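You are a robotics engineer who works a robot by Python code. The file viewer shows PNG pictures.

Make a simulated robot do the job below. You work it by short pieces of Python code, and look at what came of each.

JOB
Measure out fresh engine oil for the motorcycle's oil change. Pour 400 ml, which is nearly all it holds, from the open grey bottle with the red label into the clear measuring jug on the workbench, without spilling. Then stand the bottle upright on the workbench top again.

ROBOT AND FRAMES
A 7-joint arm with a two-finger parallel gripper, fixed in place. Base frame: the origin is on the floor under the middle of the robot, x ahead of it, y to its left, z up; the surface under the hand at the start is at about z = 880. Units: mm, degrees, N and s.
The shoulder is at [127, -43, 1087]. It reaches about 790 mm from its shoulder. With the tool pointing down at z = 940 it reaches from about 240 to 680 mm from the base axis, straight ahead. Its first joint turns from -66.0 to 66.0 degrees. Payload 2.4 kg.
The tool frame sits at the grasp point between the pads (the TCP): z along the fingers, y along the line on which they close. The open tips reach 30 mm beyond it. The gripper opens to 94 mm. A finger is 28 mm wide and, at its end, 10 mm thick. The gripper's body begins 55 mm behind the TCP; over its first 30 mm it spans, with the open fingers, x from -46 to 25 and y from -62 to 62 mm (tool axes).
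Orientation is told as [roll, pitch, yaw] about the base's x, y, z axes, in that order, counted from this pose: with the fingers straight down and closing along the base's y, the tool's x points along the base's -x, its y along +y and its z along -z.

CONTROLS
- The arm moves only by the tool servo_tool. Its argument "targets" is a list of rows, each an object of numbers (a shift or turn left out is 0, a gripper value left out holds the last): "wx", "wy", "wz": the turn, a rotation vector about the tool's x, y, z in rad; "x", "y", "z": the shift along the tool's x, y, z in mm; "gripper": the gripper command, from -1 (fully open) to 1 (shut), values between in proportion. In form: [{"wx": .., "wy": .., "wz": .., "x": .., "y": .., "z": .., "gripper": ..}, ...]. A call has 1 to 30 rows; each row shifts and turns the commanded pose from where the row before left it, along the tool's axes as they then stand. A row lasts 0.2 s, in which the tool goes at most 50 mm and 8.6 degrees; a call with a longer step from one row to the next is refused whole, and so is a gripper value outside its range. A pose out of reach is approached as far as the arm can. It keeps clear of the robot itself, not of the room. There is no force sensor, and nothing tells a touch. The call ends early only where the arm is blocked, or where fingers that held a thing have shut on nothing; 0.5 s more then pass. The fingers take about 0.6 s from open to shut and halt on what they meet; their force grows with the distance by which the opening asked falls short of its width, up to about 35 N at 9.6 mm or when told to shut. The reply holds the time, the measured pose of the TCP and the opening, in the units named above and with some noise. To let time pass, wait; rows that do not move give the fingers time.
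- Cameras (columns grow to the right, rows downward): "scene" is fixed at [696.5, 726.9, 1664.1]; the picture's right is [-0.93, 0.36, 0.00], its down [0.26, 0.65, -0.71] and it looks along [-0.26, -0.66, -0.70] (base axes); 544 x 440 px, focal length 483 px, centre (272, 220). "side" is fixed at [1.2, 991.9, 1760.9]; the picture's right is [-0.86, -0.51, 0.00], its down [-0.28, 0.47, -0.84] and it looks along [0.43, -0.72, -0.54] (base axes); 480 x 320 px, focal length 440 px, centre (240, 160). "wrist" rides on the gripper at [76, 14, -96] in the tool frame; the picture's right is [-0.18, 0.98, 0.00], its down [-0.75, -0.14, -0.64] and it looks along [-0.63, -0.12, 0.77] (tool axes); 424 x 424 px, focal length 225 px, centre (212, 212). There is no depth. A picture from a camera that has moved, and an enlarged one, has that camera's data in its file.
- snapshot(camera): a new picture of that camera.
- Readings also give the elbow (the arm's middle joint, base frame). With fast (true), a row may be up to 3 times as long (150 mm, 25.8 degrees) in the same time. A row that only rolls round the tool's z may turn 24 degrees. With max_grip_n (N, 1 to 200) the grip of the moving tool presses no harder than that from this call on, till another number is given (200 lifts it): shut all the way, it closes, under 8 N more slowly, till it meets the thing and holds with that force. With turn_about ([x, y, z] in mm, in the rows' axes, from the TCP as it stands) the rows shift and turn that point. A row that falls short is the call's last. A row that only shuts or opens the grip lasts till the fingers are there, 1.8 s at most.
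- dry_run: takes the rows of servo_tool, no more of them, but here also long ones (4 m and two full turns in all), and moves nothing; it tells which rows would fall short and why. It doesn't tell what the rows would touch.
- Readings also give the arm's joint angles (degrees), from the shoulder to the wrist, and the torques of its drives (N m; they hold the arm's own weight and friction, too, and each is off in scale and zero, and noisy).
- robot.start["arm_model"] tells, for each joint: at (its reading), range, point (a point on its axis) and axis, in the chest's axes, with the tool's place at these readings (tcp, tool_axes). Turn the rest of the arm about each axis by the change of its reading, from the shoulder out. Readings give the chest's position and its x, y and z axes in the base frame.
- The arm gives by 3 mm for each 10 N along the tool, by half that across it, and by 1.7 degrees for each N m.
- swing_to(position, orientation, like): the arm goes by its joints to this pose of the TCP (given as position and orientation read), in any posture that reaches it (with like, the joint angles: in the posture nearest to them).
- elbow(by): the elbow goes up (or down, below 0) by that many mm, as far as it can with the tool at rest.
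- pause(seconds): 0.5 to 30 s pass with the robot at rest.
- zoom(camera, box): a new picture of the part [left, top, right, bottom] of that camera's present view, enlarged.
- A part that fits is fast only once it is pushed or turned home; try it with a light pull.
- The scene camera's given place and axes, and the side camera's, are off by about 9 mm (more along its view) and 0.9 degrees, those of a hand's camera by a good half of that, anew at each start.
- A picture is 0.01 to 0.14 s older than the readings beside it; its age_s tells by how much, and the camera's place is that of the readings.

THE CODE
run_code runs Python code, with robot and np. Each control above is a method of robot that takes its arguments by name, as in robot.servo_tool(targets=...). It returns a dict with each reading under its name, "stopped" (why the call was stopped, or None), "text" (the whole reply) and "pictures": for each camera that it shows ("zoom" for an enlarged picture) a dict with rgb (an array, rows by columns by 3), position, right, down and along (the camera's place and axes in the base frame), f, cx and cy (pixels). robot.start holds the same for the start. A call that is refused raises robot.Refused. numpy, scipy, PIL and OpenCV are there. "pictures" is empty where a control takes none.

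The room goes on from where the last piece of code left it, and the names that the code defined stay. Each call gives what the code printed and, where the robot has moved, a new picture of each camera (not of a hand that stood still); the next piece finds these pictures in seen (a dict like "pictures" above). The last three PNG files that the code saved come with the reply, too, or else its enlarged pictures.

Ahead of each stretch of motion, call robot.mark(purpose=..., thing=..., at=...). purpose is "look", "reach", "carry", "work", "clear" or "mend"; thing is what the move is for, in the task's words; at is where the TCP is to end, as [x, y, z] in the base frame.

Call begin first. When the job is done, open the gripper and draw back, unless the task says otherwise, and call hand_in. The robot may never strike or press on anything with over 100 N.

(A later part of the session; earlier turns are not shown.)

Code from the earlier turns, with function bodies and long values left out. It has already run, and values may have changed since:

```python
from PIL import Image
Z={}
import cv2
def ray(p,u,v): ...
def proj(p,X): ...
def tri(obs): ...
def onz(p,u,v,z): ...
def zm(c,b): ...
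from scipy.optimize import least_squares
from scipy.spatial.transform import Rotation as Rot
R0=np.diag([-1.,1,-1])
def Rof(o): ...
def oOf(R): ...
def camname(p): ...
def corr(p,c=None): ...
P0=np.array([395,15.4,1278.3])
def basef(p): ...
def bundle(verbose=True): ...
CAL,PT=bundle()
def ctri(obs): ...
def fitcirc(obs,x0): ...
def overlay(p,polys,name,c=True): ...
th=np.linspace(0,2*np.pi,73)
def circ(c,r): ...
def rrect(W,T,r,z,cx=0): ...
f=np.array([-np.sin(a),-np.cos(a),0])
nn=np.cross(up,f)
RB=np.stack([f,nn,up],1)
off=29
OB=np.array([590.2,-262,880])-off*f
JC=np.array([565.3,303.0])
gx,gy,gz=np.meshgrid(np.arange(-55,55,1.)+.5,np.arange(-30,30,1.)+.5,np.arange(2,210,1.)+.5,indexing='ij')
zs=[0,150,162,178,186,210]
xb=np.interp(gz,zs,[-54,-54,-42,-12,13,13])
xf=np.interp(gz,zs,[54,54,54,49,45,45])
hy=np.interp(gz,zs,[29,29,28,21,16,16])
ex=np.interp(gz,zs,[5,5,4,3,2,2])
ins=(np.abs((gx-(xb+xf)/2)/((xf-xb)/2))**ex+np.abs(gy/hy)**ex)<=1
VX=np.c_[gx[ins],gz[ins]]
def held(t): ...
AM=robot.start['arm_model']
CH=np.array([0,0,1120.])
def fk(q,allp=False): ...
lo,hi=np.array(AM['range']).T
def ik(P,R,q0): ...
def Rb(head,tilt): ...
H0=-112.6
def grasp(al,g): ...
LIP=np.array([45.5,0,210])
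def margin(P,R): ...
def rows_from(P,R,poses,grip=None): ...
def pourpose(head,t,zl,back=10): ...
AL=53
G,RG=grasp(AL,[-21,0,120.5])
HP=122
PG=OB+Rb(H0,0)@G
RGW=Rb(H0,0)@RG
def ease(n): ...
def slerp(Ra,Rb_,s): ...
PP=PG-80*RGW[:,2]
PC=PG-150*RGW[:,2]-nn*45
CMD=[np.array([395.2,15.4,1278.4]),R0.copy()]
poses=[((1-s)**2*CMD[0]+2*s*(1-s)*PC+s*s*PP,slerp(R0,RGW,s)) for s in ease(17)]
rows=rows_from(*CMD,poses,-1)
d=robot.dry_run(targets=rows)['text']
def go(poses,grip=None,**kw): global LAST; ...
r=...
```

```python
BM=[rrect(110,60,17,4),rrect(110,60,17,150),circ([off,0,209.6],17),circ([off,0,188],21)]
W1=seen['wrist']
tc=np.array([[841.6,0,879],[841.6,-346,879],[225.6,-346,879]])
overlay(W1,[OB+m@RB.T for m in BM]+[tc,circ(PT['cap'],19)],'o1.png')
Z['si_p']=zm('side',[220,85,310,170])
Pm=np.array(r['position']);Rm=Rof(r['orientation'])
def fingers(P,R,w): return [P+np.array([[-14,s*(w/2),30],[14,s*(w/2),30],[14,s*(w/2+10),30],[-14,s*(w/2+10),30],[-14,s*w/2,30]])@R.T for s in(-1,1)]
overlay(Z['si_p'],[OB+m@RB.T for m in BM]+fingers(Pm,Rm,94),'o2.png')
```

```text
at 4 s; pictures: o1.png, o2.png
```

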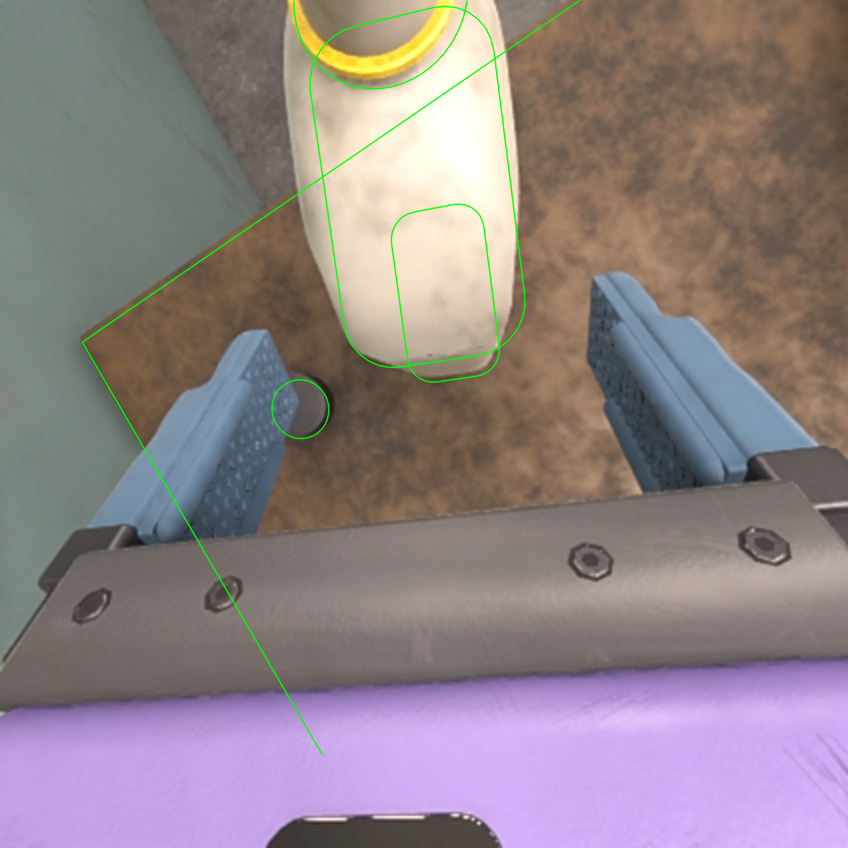

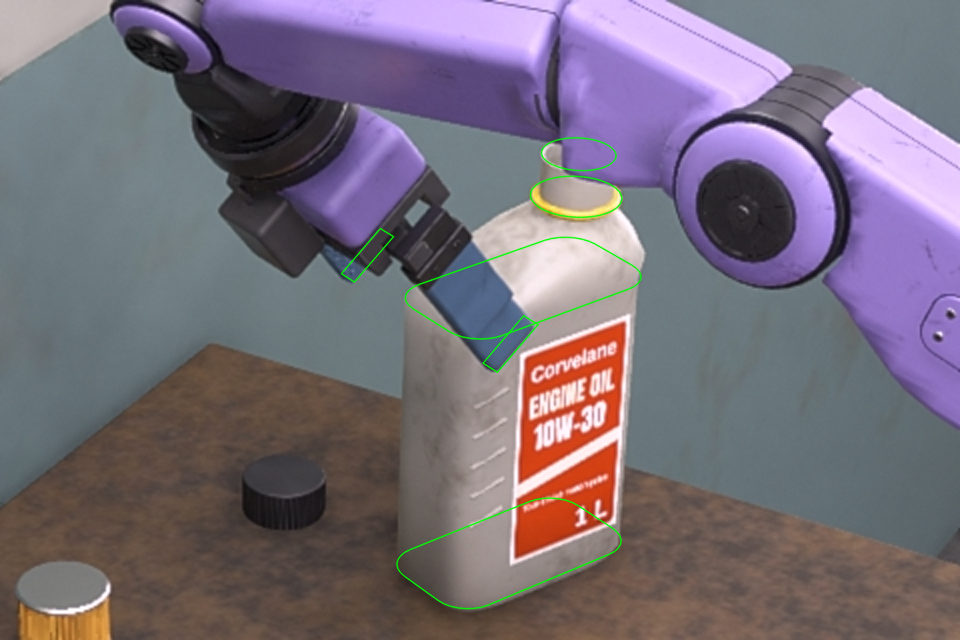

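```python
cl=[]
for u,v in [(335,222),(380,168),(440,127),(490,107)]:
    o,d=ray(corr(Z['si_b1']),u/2,v/2);ob=RB.T@(o-OB);db=RB.T@d
    for lat in (8,18):
        X=ob+db*(lat-ob[1])/db[1];T=RG.T@(X-G);print(X.round(),T.round());cl.append(T[2])
if min(cl)>-54:
    OB=OB+1.5*nn;PG=OB+Rb(H0,0)@G
    tgt=PG-0.8*nn+[0,0,0.8]
    a0=CMD[0].copy()
    poses=[(a0+(tgt-a0)*s,RGW) for s in ease(6)]
    r=go(poses,-1)
    r=go([(tgt,RGW)],1)
```

```text
[-63.   8. 161.] [ -9.  -8. -58.]
[-55.  18. 154.] [ -7. -18. -48.]
[-43.   8. 178.] [ 17.  -8. -59.]
[-34.  18. 171.] [ 20. -18. -48.]
[-14.   8. 186.] [ 45.  -8. -48.]
[ -6.  18. 180.] [ 48. -18. -38.]
[ 10.   8. 188.] [ 65.  -8. -35.]
[ 19.  18. 181.] [ 68. -18. -24.]
at 4 s; pictures: none, as the robot has not moved
```

```python
G=G-4*RG[:,2]
OB=OB+1.5*nn;PG=OB+Rb(H0,0)@G
tgt=PG-0.8*nn+[0,0,0.8]
robot.mark(purpose='reach',thing='open grey bottle with the red label',at=PG.round(1).tolist())
a0=CMD[0].copy()
poses=[(a0+(tgt-a0)*s,RGW) for s in ease(6)]+[(tgt,RGW)]
r=go(poses,[-1]*6+[1])
rg=r
```

```text
t 6.4 pos [613.0, -214.0, 1006.0] ori [0.0, 37.0, 67.2] w 64.6 err [ 2.  -0.1  1.5] [-0.12  0.    0.16] stop None
   q [22.5, -16.8, 64.0, 44.5, -35.3, 85.1, -65.4] tau [0.14, -0.17, -11.29, -4.58, -0.61, 0.17, 0.04]
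at 6 s; pictures: scene, wrist, side
```

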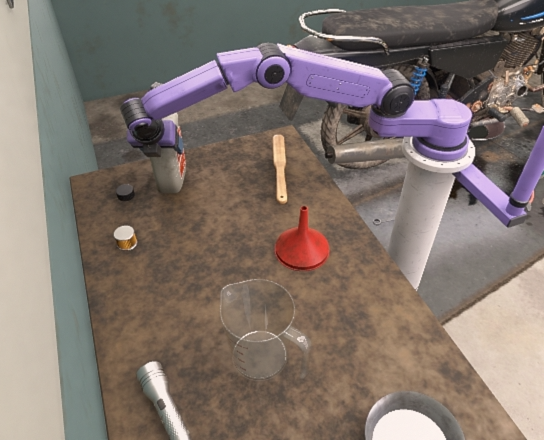

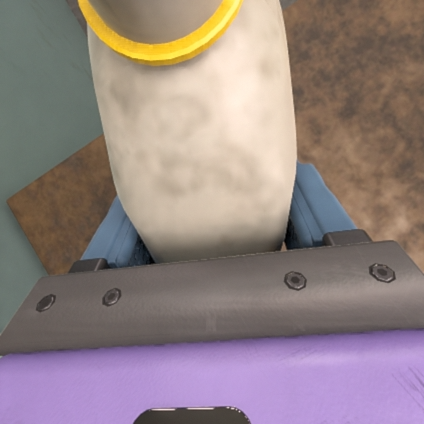

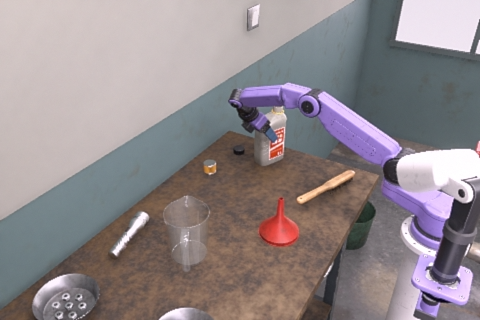

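```python
WG=seen['wrist']
Z['si_p2']=zm('side',[220,85,310,170]);Z['sc_p2']=zm('scene',[110,85,220,205])
Pm=np.array(r['position']);Rm=Rof(r['orientation'])
overlay(Z['si_p2'],[OB+m@RB.T for m in BM]+fingers(Pm,Rm,64.6),'o1.png')
overlay(Z['sc_p2'],[OB+m@RB.T for m in BM]+fingers(Pm,Rm,64.6),'o2.png')
print(RB.T@(Pm-OB),G)
print(robot.snapshot(camera='wrist')['text'])
```

```text
[-24.07602378   1.10301746 126.        ] [-23.40726009   0.         123.69454204]
taken
at 6 s; pictures: o1.png, o2.png
```

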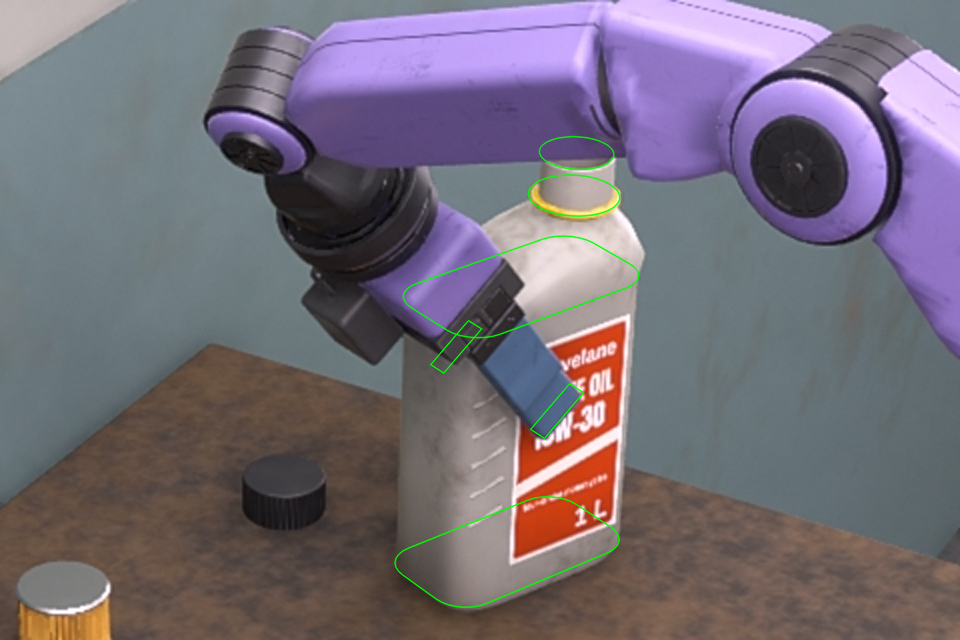

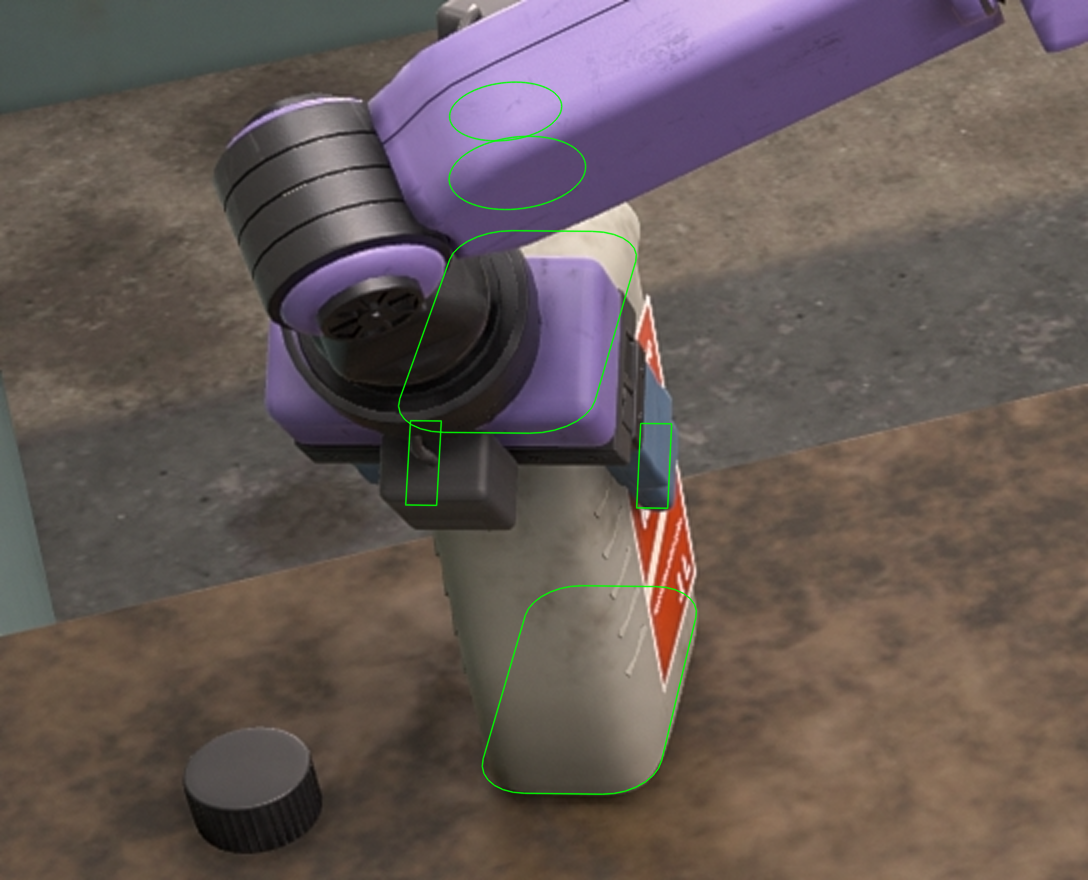

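```python
G=np.array([-24.,0,126]);PGm=Pm.copy();CG=CMD[0].copy()
BACK=22
def zl(t):
    a=np.radians(t);return max(1025+13+9.5/np.sin(a)+50/np.tan(a),1045)
def pp(t,dz=0): return pourpose(HP,t,zl(t)+dz,BACK)
robot.mark(purpose='carry',thing='open grey bottle, to the measuring jug',at=pp(56,4)[0].round(1).tolist())
r=go([(CG+[0,0,35*s],RGW) for s in ease(4)])
def collar(p):
    im=p['rgb'].astype(int);m=(im[...,0]>170)&(im[...,1]>130)&(im[...,0]-im[...,2]>110);m[120:]=0;m[:,:60]=0;m[:,260:]=0
    v,u=np.nonzero(m);return round(u.mean(),1),round(v.mean(),1),int(v.max()),len(u)
print(collar(WG),collar(r['pictures']['wrist']))
```

```text
t 7.6 pos [611.3, -213.4, 1039.6] ori [0.1, 36.8, 67.2] w 64.6 err [0.3 0.5 0.1] [-0.22 -0.2   0.16] stop None
   q [21.6, -15.7, 61.2, 42.5, -35.0, 88.8, -68.4] tau [0.02, -0.07, -13.03, -5.45, -1.17, 0.44, 0.08]
Traceback (most recent call last):
  File "code17", line 12, in <module>
    print(collar(WG),collar(r['pictures']['wrist']))
                            ~~~~~~~~~~~~~^^^^^^^^^
KeyError: 'wrist'
at 8 s; pictures: scene, wrist, side
```

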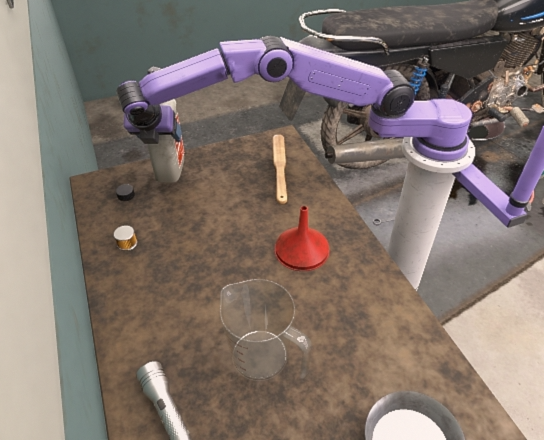

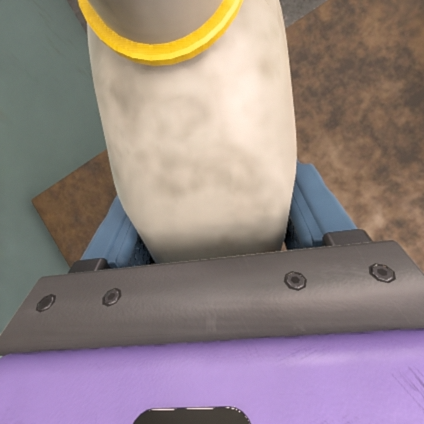

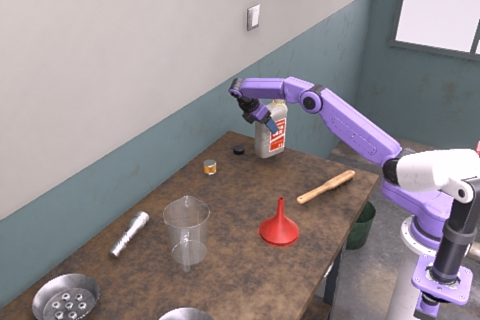

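```python
print(collar(WG),collar(seen['wrist']))
from scipy.spatial import cKDTree
BP=np.concatenate([rrect(112,66,17,z) for z in list(range(0,163,6))]+[rrect(92,46,18,178,4),circ([off,0,188],21.5),circ([off,0,199],17),circ([off,0,210],17)]+[np.array([[56,y,z] for y in(-10,0,10) for z in range(0,163,3)])])
sp=np.radians(-51)
def jugring(z):
    r_=np.interp(z,[880,1025],[50,59.5])+np.interp(z,[995,1025],[0,13])*np.exp(-(((th-sp+np.pi)%(2*np.pi)-np.pi)/0.4)**2)
    return np.c_[JC[0]+r_*np.cos(th),JC[1]+r_*np.sin(th),np.full(len(th),z)]
JT=cKDTree(np.concatenate([jugring(z) for z in np.linspace(880,1026,40)]))
FT=cKDTree(np.concatenate([circ([394,100,z],np.interp(z,[880,895,945,1006],[58,58,12,8])) for z in np.linspace(880,1006,30)]+[circ([742,-59,915],24),circ([719,-218,900],20)]))
def bpts(P,R,pts=None):
    Rw=R@RG.T;return P+((BP if pts is None else pts)-G)@Rw.T
def clear(P,R):
    X=bpts(P,R);return round(JT.query(X)[0].min()),round(FT.query(X)[0].min()),round(X[:,2].min()-880),round(margin(P,R))
def trap(n,k):
    v=np.ones(n);ramp=np.sin(np.pi/2*(np.arange(k)+.5)/k)**2;v[:k]=ramp;v[-k:]=ramp[::-1];return np.cumsum(v)/v.sum()
T1=56
PA=CMD[0].copy();PE=pp(T1,5)[0]
def carry(s,PA=PA,PE=PE,T1=T1):
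    c1=PA+[-15,50,70];c2=PE+[-40,-150,25]
    P=(1-s)**3*PA+3*s*(1-s)**2*c1+3*s*s*(1-s)*c2+s**3*PE
    return P,Rb(247.4+(HP-247.4)*s,T1*(1-(1-s)**1.3))@RG
poses=[carry(s) for s in np.clip(trap(25,5),0,1)]
q=np.array(r['joint angles'])
for P,R in poses:
    q,e=ik(P,R,q);print(P.round(),clear(P,R),q.round(),round(e,1))
rows=rows_from(*CMD,poses)
print(max(np.linalg.norm([r_['x'],r_['y'],r_['z']]) for r_ in rows),max(np.degrees(np.linalg.norm([r_['wx'],r_['wy'],r_['wz']])) for r_ in rows))
print(robot.dry_run(targets=rows_from(*CMD,poses+[pp(t) for t in (70,80,90,100,110)]))['text'])
for t in range(56,112,6): print(t,round(zl(t)),clear(*pp(t)))
overlay(Z['sc_j'],[jugring(1025),jugring(880)],'o1.png')
```

```text
(np.float64(165.6), np.float64(36.2), 64, 3518) (np.float64(165.7), np.float64(36.3), 64, 3551)
[ 611. -214. 1040.] (418, 53, 34, 25) [ 22. -16.  61.  43. -35.  89. -68.] 0.0
[ 610. -212. 1042.] (416, 54, 35, 23) [ 21. -15.  61.  42. -34.  90. -68.] 0.0
[ 609. -208. 1047.] (410, 56, 37, 19) [ 20. -14.  62.  39. -32.  92. -67.] 0.0
[ 608. -200. 1055.] (399, 61, 41, 14) [ 19. -12.  63.  35. -28.  96. -65.] 0.0
[ 606. -188. 1063.] (383, 69, 46, 10) [ 18. -10.  63.  31. -24. 100. -61.] 0.0
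[ 604. -174. 1071.] (365, 79, 51, 8) [ 17.  -9.  62.  29. -20. 103. -56.] 0.0
[ 603. -159. 1078.] (347, 90, 55, 9) [ 17.  -9.  61.  30. -16. 103. -49.] 0.0
[ 602. -142. 1085.] (329, 91, 60, 12) [ 16.  -9.  58.  34. -12. 102. -42.] 0.0
[ 602. -123. 1091.] (313, 89, 64, 17) [ 16.  -9.  54.  39.  -8.  99. -34.] 0.0
[ 601. -103. 1096.] (297, 90, 67, 24) [ 16. -10.  51.  44.  -5.  96. -26.] 0.0
[ 601.  -82. 1100.] (282, 94, 71, 33) [ 15. -11.  47.  49.  -3.  92. -18.] 0.0
[ 602.  -60. 1103.] (267, 97, 74, 41) [ 14. -12.  44.  54.  -1.  87. -11.] 0.0
[ 603.  -37. 1106.] (245, 101, 77, 50) [ 13. -12.  41.  59.  -0.  83.  -2.] 0.0
[ 604.  -13. 1108.] (219, 106, 79, 58) [ 11. -13.  38.  63.  -0.  78.   6.] 0.0
[ 605.   11. 1109.] (193, 107, 82, 65) [  9. -14.  37.  66.  -1.  75.  16.] 0.0
[ 608.   36. 1110.] (165, 111, 83, 70) [  7. -14.  35.  68.  -3.  72.  25.] 0.0
[ 610.   60. 1110.] (137, 118, 85, 72) [  4. -14.  35.  68.  -5.  69.  35.] 0.0
[ 613.   85. 1110.] (108, 128, 86, 70) [  1. -14.  36.  68.  -8.  69.  46.] 0.0
[ 617.  110. 1108.] (81, 139, 86, 65) [ -2. -14.  37.  66. -11.  69.  56.] 0.0
[ 621.  134. 1106.] (55, 151, 86, 57) [ -6. -14.  40.  62. -14.  71.  65.] 0.0
[ 626.  157. 1104.] (35, 164, 85, 45) [ -9. -13.  44.  56. -17.  75.  74.] 0.0
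[ 630.  176. 1101.] (22, 175, 84, 33) [-12. -11.  48.  50. -18.  79.  80.] 0.0
[ 633.  187. 1100.] (16, 181, 83, 25) [-14. -10.  51.  44. -19.  82.  83.] 0.0
[ 634.  192. 1099.] (14, 183, 82, 21) [-15. -10.  52.  42. -19.  84.  84.] 0.0
[ 634.  192. 1099.] (13, 183, 82, 21) [-15. -10.  52.  41. -19.  84.  84.] 0.0
24.92603747804398 7.163712893066024
every row is in reach
56 1083 (9, 180, 77, 22)
62 1075 (10, 180, 87, 27)
68 1068 (10, 177, 100, 31)
74 1062 (11, 176, 114, 34)
80 1056 (11, 178, 130, 38)
86 1051 (11, 185, 146, 41)
92 1046 (11, 194, 157, 44)
98 1045 (15, 209, 161, 45)
104 1045 (20, 219, 165, 46)
110 1045 (26, 221, 165, 46)
at 8 s; pictures: scene, wrist, side, o1.png
```

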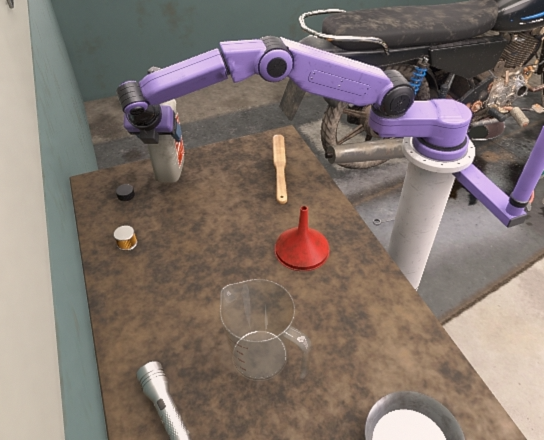

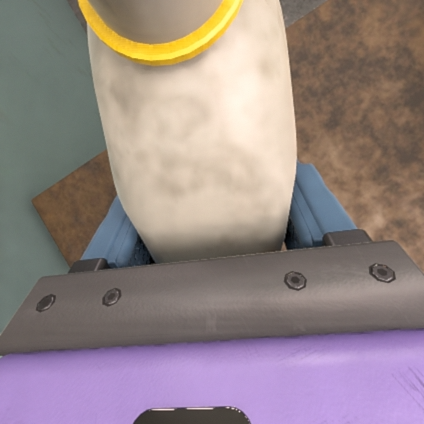

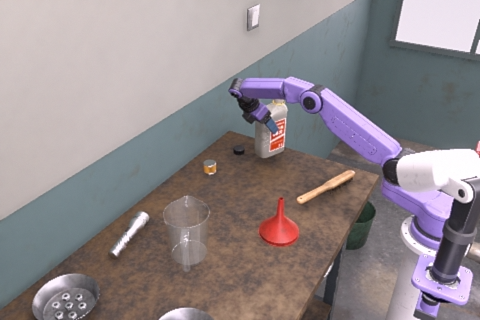

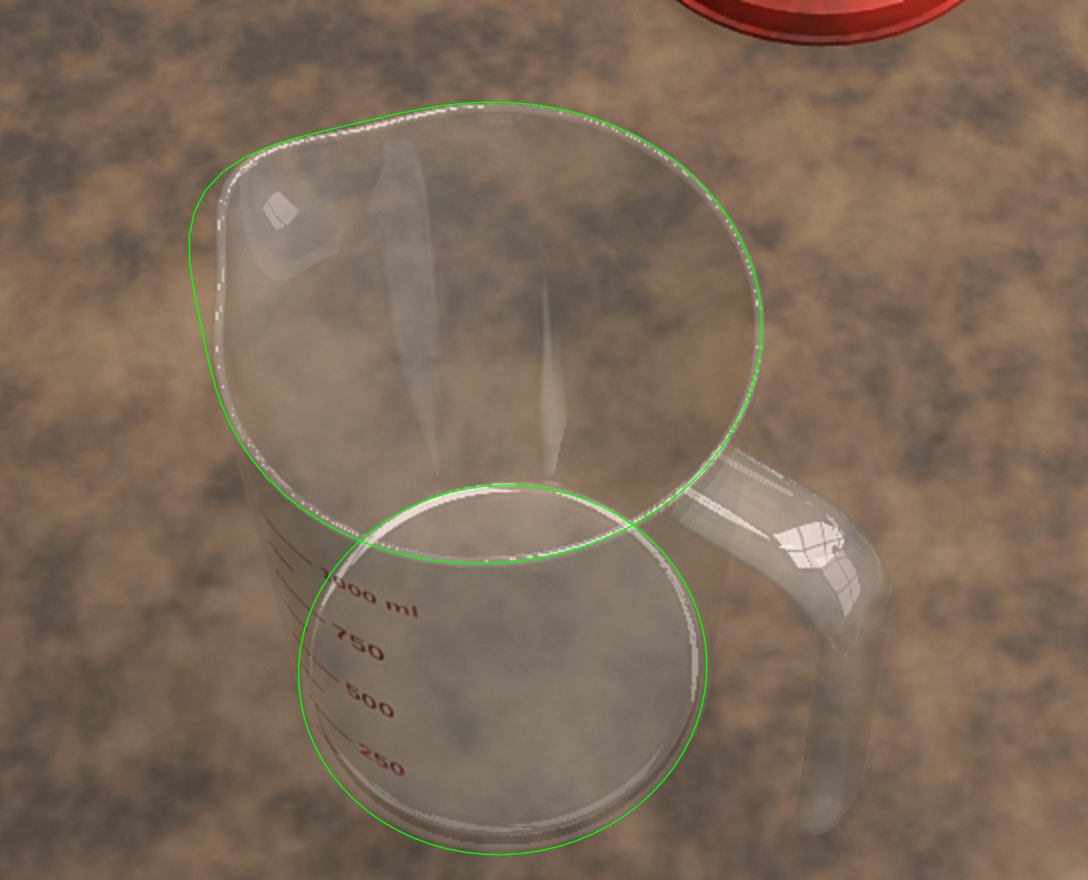

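```python
PE=pp(T1,10)[0]
robot.mark(purpose='carry',thing='open grey bottle, to the measuring jug',at=PE.round(1).tolist())
r=go([carry(s,PA,PE) for s in np.clip(trap(25,5),0,1)])
def look(r,bs=[195,225,335,390],bi=[130,130,250,275]):
    Pm=np.array(r['position']);Rm=Rof(r['orientation'])
    a=zm('scene',bs);b=zm('side',bi)
    Rw=Rm@RG.T
    print('tilt',np.degrees(np.arccos(Rw[2,2])).round(1),'lip',bpts(Pm,Rm,LIP).round(1))
    return a,b,Pm,Rm
a,b,Pm,Rm=look(r)
pl=[bpts(Pm,Rm,m) for m in BM]+[jugring(1025)]
overlay(a,pl,'o1.png');overlay(b,pl,'o2.png')
```

```text
t 12.8 pos [635.4, 192.5, 1105.4] ori [0.4, -18.7, -58.0] w 64.7 err [0.9 0.2 1.6] [-0.4  0.3  0. ] stop None
   q [-12.0, -12.9, 52.6, 39.6, -18.7, 85.3, 84.1] tau [-0.18, 0.07, -13.04, -6.12, -0.65, -0.1, 0.03]
tilt 55.7 lip [ 577.7  284.5 1095.3]
at 13 s; pictures: scene, wrist, side, o1.png, o2.png
```

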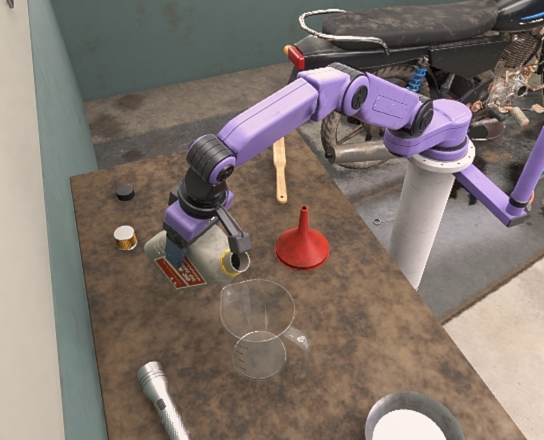

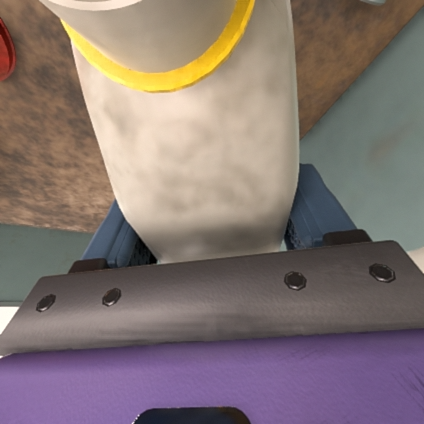

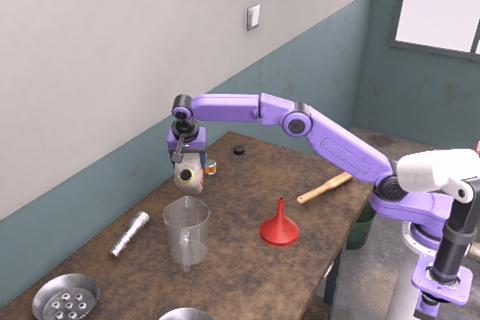

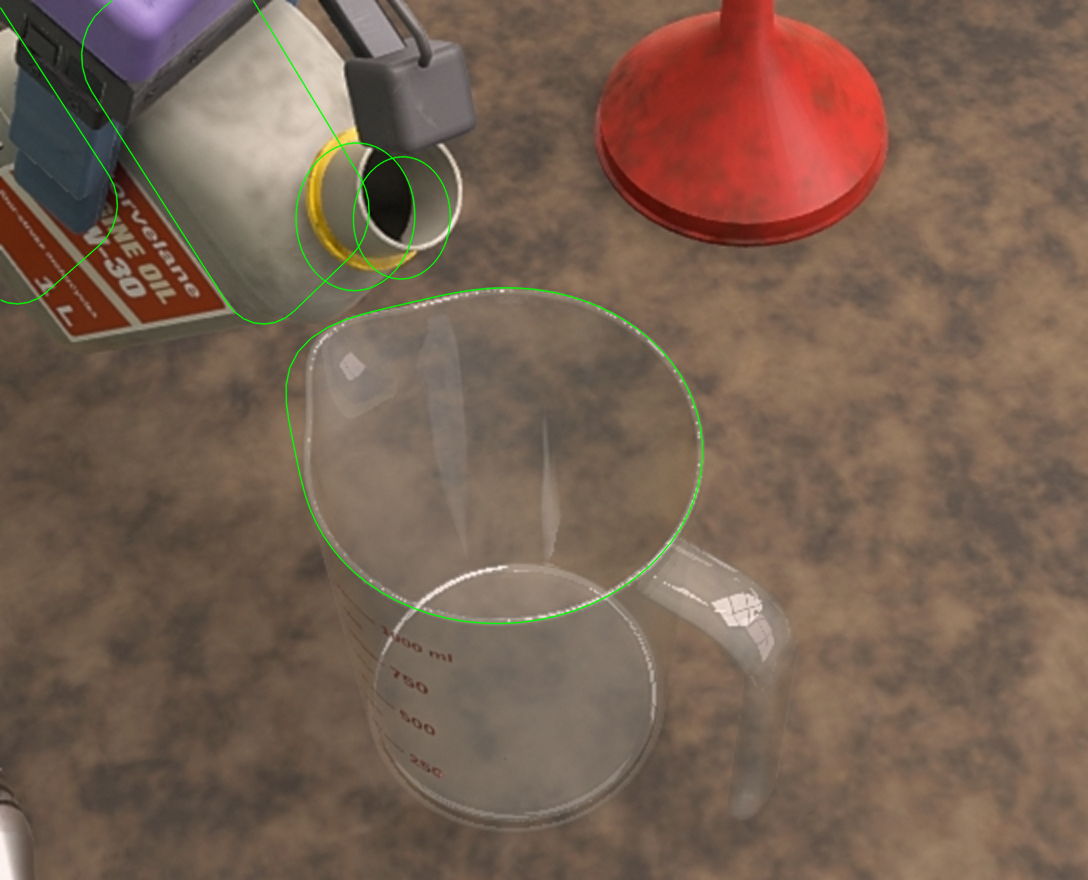

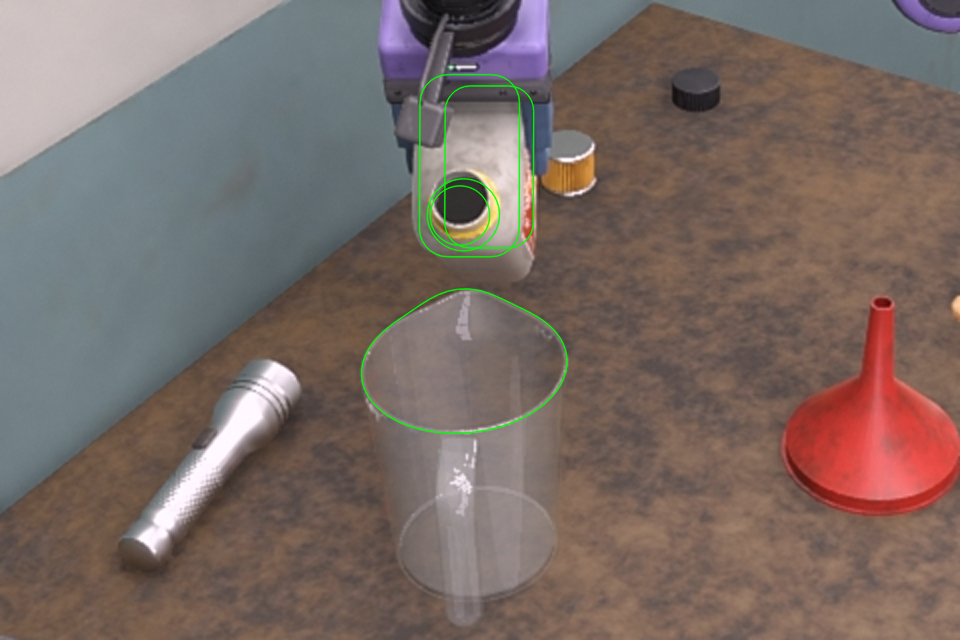

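```python
W2=seen['wrist'];print(collar(W2))
Z['sc_h']=zm('scene',[138,205,258,302]);Z['si_h']=zm('side',[160,145,220,200])
W2b=robot.snapshot(camera='wrist');print(W2b['text']);W2b=W2b['pictures']['wrist'];print(collar(W2b))
Image.fromarray(cv2.resize(Z['sc_h']['rgb'],None,fx=2,fy=2,interpolation=cv2.INTER_CUBIC)).save('o1.png')
Image.fromarray(cv2.resize(Z['si_h']['rgb'],None,fx=2,fy=2,interpolation=cv2.INTER_CUBIC)).save('o2.png')
Image.fromarray(cv2.resize(np.concatenate([WG['rgb'][:300,40:340],W2b['rgb'][:300,40:340]],1),None,fx=2,fy=2,interpolation=cv2.INTER_CUBIC)).save('o3.png')
for n in ('lab_tl','lab_tr','lab_bl','lab_br'): print(n,(RB.T@(PT[n]-OB)).round(1))
```

```text
(np.float64(173.0), np.float64(57.9), 92, 4043)
taken
(np.float64(174.4), np.float64(57.8), 92, 4037)
lab_tl [-26.  -32.1 137.7]
lab_tr [ 41.7 -31.7 135.1]
lab_bl [-24.  -31.6  21.8]
lab_br [ 42.7 -31.7  20.9]
at 13 s; pictures: o1.png, o2.png, o3.png
```

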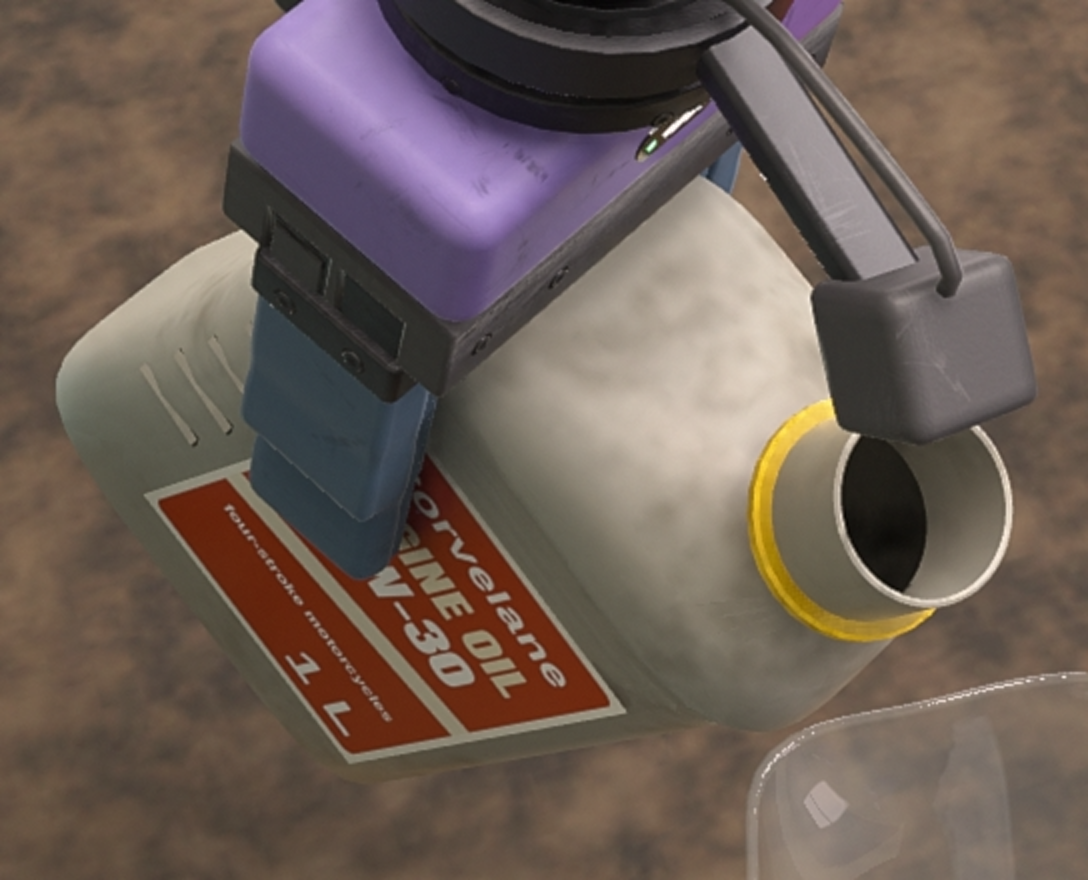

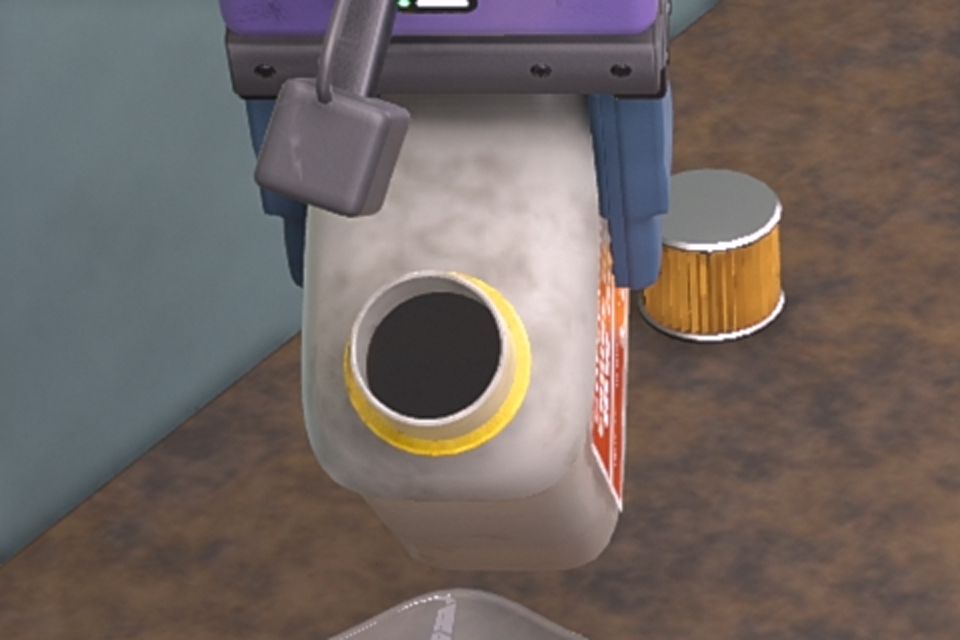

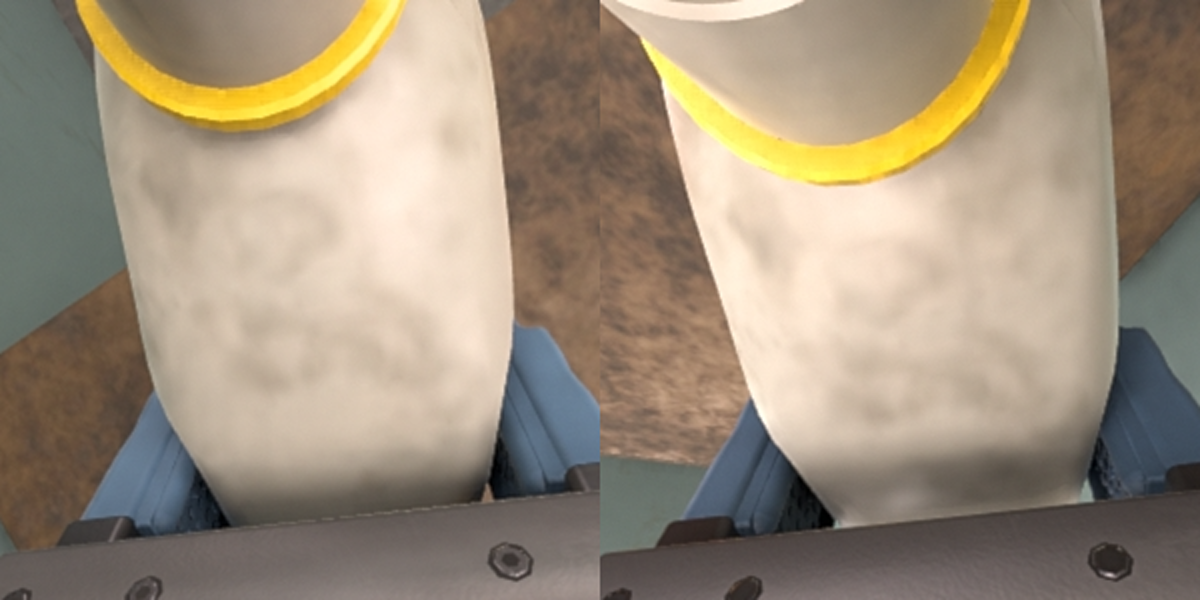

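```python
G0,RG0=G.copy(),RG.copy()
def inhand(x): return grasp(x[0],[x[1],x[3] if len(x)>3 else 0,x[2]])
def fitpose(obs,Pm,Rm):
    def res(x):
        g,rg_=inhand(x);Rw=Rm@rg_.T;o=[]
        for Xb,p,u,v in obs:
            o+=list((proj(corr(p),Pm+Rw@(np.array(Xb)-g))-[u,v])*basef(p)/p['f'])
        return np.r_[o,x[3]*0.3]
    s=least_squares(res,[53,-24,126,0]);print(s.x.round(1),s.fun.round(1));return s.x
x=fitpose([([-25,-32,21.3],Z['sc_h'],72.5,247.5),([42.2,-32,21.3],Z['sc_h'],175.5,382),([42.2,-32,136.4],Z['sc_h'],313.5,356),
 ([29,0,209.6],Z['sc_h'],461.5,254.5),([29,0,209.6],Z['si_h'],215,174)],Pm,Rm)
g,rg_=inhand(x)
# pivot (fixed point) in tool frame
A=(rg_-RG0)[[0,2]][:,[0,2]];pv=np.linalg.solve(A,(G0-g)[[0,2]]);print('pivot tool',pv.round(1))
for X in ([-55,0,154],[-55,0,160],[-36,0,173],[-8,0,181],[12,0,210]): print(X,(rg_.T@(np.array(X)-g)).round(1))
Rw=Rm@rg_.T;print('tilt',np.degrees(np.arccos(Rw[2,2])),'lip',Pm+Rw@(LIP-g))
pl=[Pm+(m-g)@Rw.T for m in BM]
overlay(Z['sc_h'],pl+fingers(Pm,Rm,64.6),'o1.png');overlay(Z['si_h'],pl+fingers(Pm,Rm,64.6),'o2.png');overlay(W2b,pl[2:],'o3.png')
```

```text
[ 62.1 -29.  124.2  -2.5] [-1.1 -0.  -0.5  0.6  0.3  1.1  0.7 -1.3  0.3  0.2 -0.7]
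pivot tool [  7.3 -32.4]
[-55, 0, 154] [ -9.1  -2.5 -38.5]
[-55, 0, 160] [ -6.3  -2.5 -43.8]
[-36, 0, 173] [ 16.6  -2.5 -46.4]
[-8, 0, 181] [ 45.1  -2.5 -40.4]
[12, 0, 210] [ 76.3  -2.5 -56.7]
tilt 46.58854045787616 lip [ 572.91632229  287.27659773 1110.24525099]
at 13 s; pictures: o1.png, o2.png, o3.png
```

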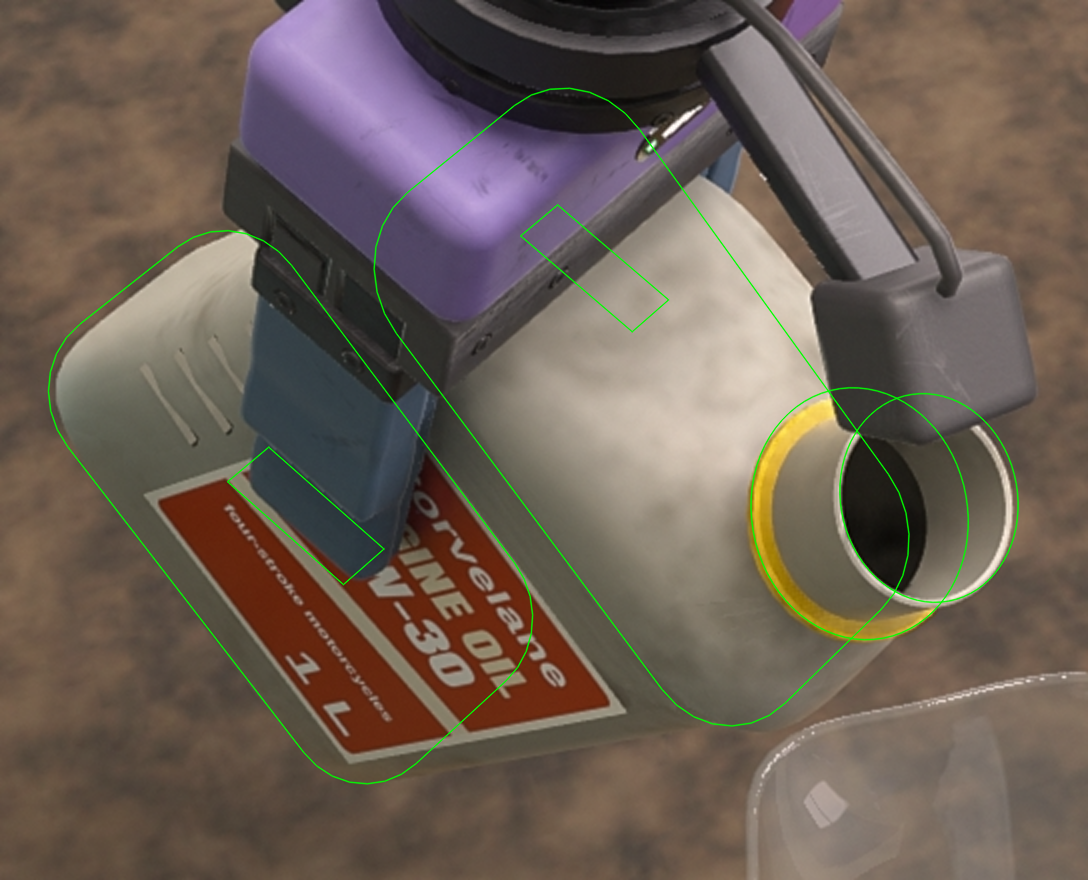

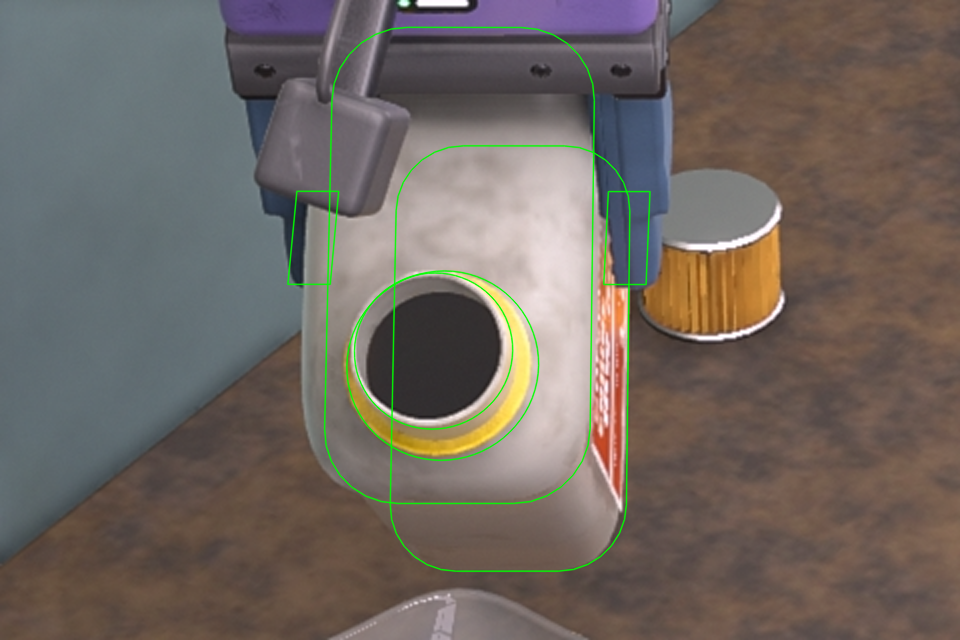

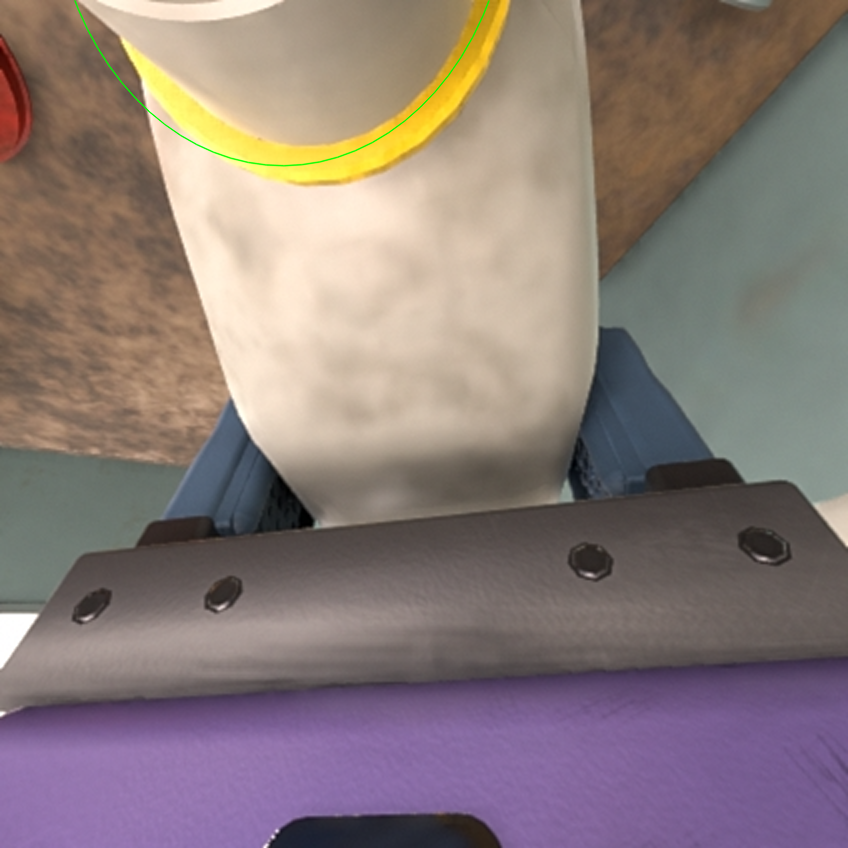

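```python
G,RG=grasp(62.1,[-29,0,124.2])
def com(t,V=430):
    a=np.radians(t);h=-VX[:,0]*np.sin(a)+VX[:,1]*np.cos(a);n=int(min(V,held(t))*1000);idx=np.argpartition(h,n)[:n]
    m=n*0.87e-3;c=(VX[idx].sum(0)*0.87e-3+60*np.array([3,95]))/(m+60);return c,(m+60)*9.81e-3
for t in (0,30,46.6,55,65,73,85):
    c,w=com(t);a_=np.radians(t);print(t,[round(w*((c[0]-p[0])*np.cos(a_)+(c[1]-p[1])*np.sin(a_))/1000,3) for p in((-37,156),(-13,85))])
HS=108;OS=np.array([597,140,880.]);RS=Rb(HS,0)
P1=CMD[0].copy();R1=CMD[1].copy();P2=OS+RS@G+[0,0,10];R2=RS@RG
c1=(P1+P2)/2+[0,-35,35]
down=[((1-s)**2*P1+2*s*(1-s)*c1+s*s*P2,slerp(R1,R2,s)) for s in ease(13)]
print([clear(*p) for p in down])
GN,RGN=grasp(22,[-20,0,88])
prof=np.array([[np.interp(z,[0,145,155,162,174,182,188,210],[-55,-55,-57,-57,-36,-8,8,12]),0,z] for z in np.arange(0,210,.5)])
def palm(g,rg_):
    T=(prof-g)@rg_
    def dbox(x0,x1,z0,z1): return np.hypot(np.maximum(0,np.maximum(x0-T[:,0],T[:,0]-x1)),np.maximum(0,np.maximum(z0-T[:,2],T[:,2]-z1))).min()
    return round(dbox(-46,25,-110,-55),1),round(dbox(58,104,-130,-84),1)
def regrip(s):
    return grasp(62.1+(22-62.1)*s,G+(GN-G)*s+np.array([-7,0,0])*4*s*(1-s))
print([palm(*regrip(s)) for s in np.linspace(0,1,11)])
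rp=[(OS+RS@g,RS@rg_) for g,rg_ in map(regrip,ease(8))]
print([round(margin(*p)) for p in rp])
Gk,RGk=G,RG;G,RG=GN,RGN;HP=106
pr=[(OS+RS@GN+[0,0,40],RS@RGN),(np.array([603,125,1050.]),Rb(HS,30)@RGN)]+[pp(t) for t in (56,70,80,90,100,110)]
G,RG=Gk,RGk
q=np.array(r['joint angles'])
for P,R in [down[-1],rp[-1]]+pr:
    w=P-198*R[:,2];q[0]=-np.degrees(np.arctan2(w[1],w[0]));q[1]=0;q[3]=max(q[3],40)
    q,e=ik(P,R,q);print(P.round(),q.round(),round(e,2),round(margin(P,R)))
print(robot.dry_run(targets=rows_from(*CMD,down+rp+pr))['text'])
```

```text
0 [np.float64(0.159), np.float64(0.057)]
30 [np.float64(-0.07), np.float64(-0.007)]
46.6 [np.float64(-0.179), np.float64(-0.03)]
55 [np.float64(-0.217), np.float64(-0.028)]
65 [np.float64(-0.244), np.float64(-0.013)]
73 [np.float64(-0.257), np.float64(0.002)]
85 [np.float64(-0.14), np.float64(-0.0)]
[(13, 184, 76, 20), (15, 179, 74, 22), (18, 171, 71, 25), (23, 162, 66, 29), (27, 154, 60, 33), (31, 145, 52, 37), (35, 139, 44, 42), (37, 130, 36, 46), (39, 123, 28, 50), (40, 119, 21, 53), (41, 116, 15, 55), (42, 115, 11, 56), (42, 115, 10, 56)]
[(np.float64(7.7), np.float64(27.8)), (np.float64(5.9), np.float64(31.0)), (np.float64(3.7), np.float64(34.6)), (np.float64(1.8), np.float64(38.6)), (np.float64(0.1), np.float64(38.6)), (np.float64(0.0), np.float64(36.7)), (np.float64(1.2), np.float64(34.8)), (np.float64(4.0), np.float64(32.1)), (np.float64(6.4), np.float64(28.6)), (np.float64(6.9), np.float64(24.8)), (np.float64(6.6), np.float64(22.2))]
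[56, 53, 49, 43, 37, 33, 29, 28]
[ 606.  112. 1014.] [-2. -0. 52. 63. 28. 75. 65.] 0.0 56
[603. 121. 968.] [ 5. -0. 76. 48. 59. 95. 51.] 0.0 28
[ 603.  121. 1008.] [ 5.  0. 70. 50. 60. 97. 53.] 0.0 33
[ 603.  125. 1050.] [-2.  1. 52. 59. 36. 84. 64.] 0.0 48
[ 609.  149. 1069.] [-12.   2.  46.  57.  12.  78.  81.] 0.0 45
[ 609.  150. 1086.] [-15.   1.  45.  56.  -2.  79.  89.] 0.0 42
[ 608.  155. 1100.] [-19.   1.  45.  54. -12.  82.  94.] 0.0 39
[ 605.  165. 1113.] [-22.   1.  46.  52. -22.  85.  98.] 0.0 35
[ 601.  177. 1131.] [-26.   1.  47.  48. -31.  91. 101.] 0.0 29
[ 597.  193. 1148.] [-30.   0.  51.  43. -41.  97. 103.] 0.0 21
every row is in reach
at 13 s; pictures: scene, wrist, side
```

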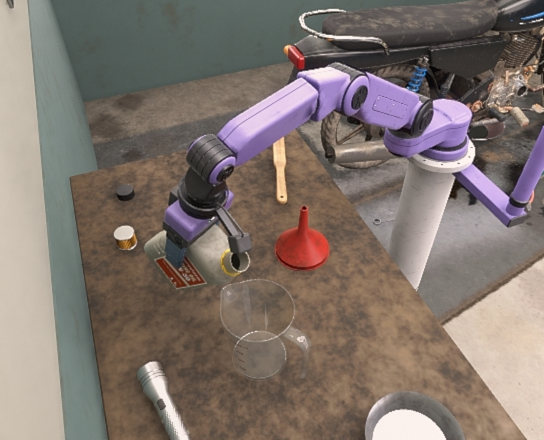

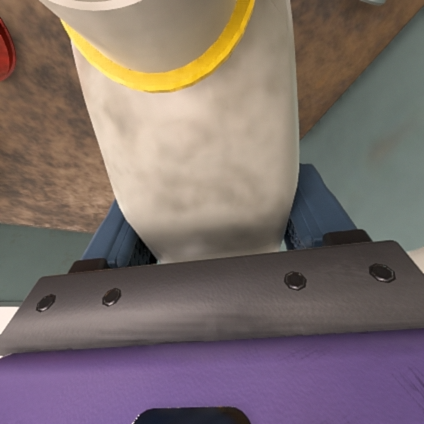

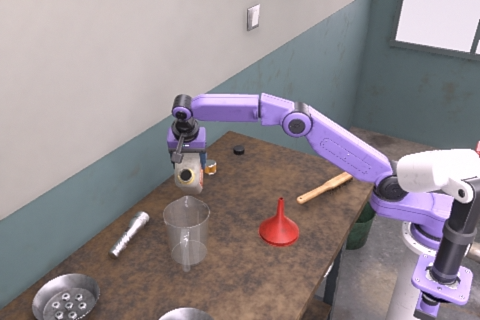

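```python
robot.mark(purpose='mend',thing='grey bottle that pivoted in the grip: stand it down to grip it lower',at=(OS+RS@G).round(1).tolist())
r=go(down)
Pm=np.array(r['position']);Rm=Rof(r['orientation'])
W3=robot.snapshot(camera='wrist')['pictures']['wrist'];print(collar(W3))
a=zm('scene',[165,195,275,320]);b=zm('side',[170,135,250,230])
Rw=Rm@RG.T;print(Rw.round(3),bpts(Pm,Rm,np.zeros(3)))
pl=[bpts(Pm,Rm,m) for m in BM+[np.array([[-25,-32,21.3],[42.2,-32,21.3],[42.2,-32,136.4],[-25,-32,136.4]])]]
overlay(a,pl,'o1.png');overlay(b,pl,'o2.png')
```

```text
t 15.9 pos [605.1, 113.1, 1013.6] ori [0.0, 28.1, -72.2] w 64.6 err [-0.9  0.7 -0.6] [-0.09  0.2   0.18] stop None
   q [4.4, -8.4, 52.4, 62.2, 28.2, 74.6, 66.4] tau [0.14, 0.22, -12.71, -5.51, 1.03, 0.43, 0.09]
(np.float64(158.6), np.float64(74.6), 99, 1887)
[[-0.306 -0.952  0.001]
 [ 0.952 -0.306 -0.003]
 [ 0.003  0.     1.   ]] [596.10235936 141.1243693  889.50198556]
at 16 s; pictures: scene, wrist, side, o1.png, o2.png
```

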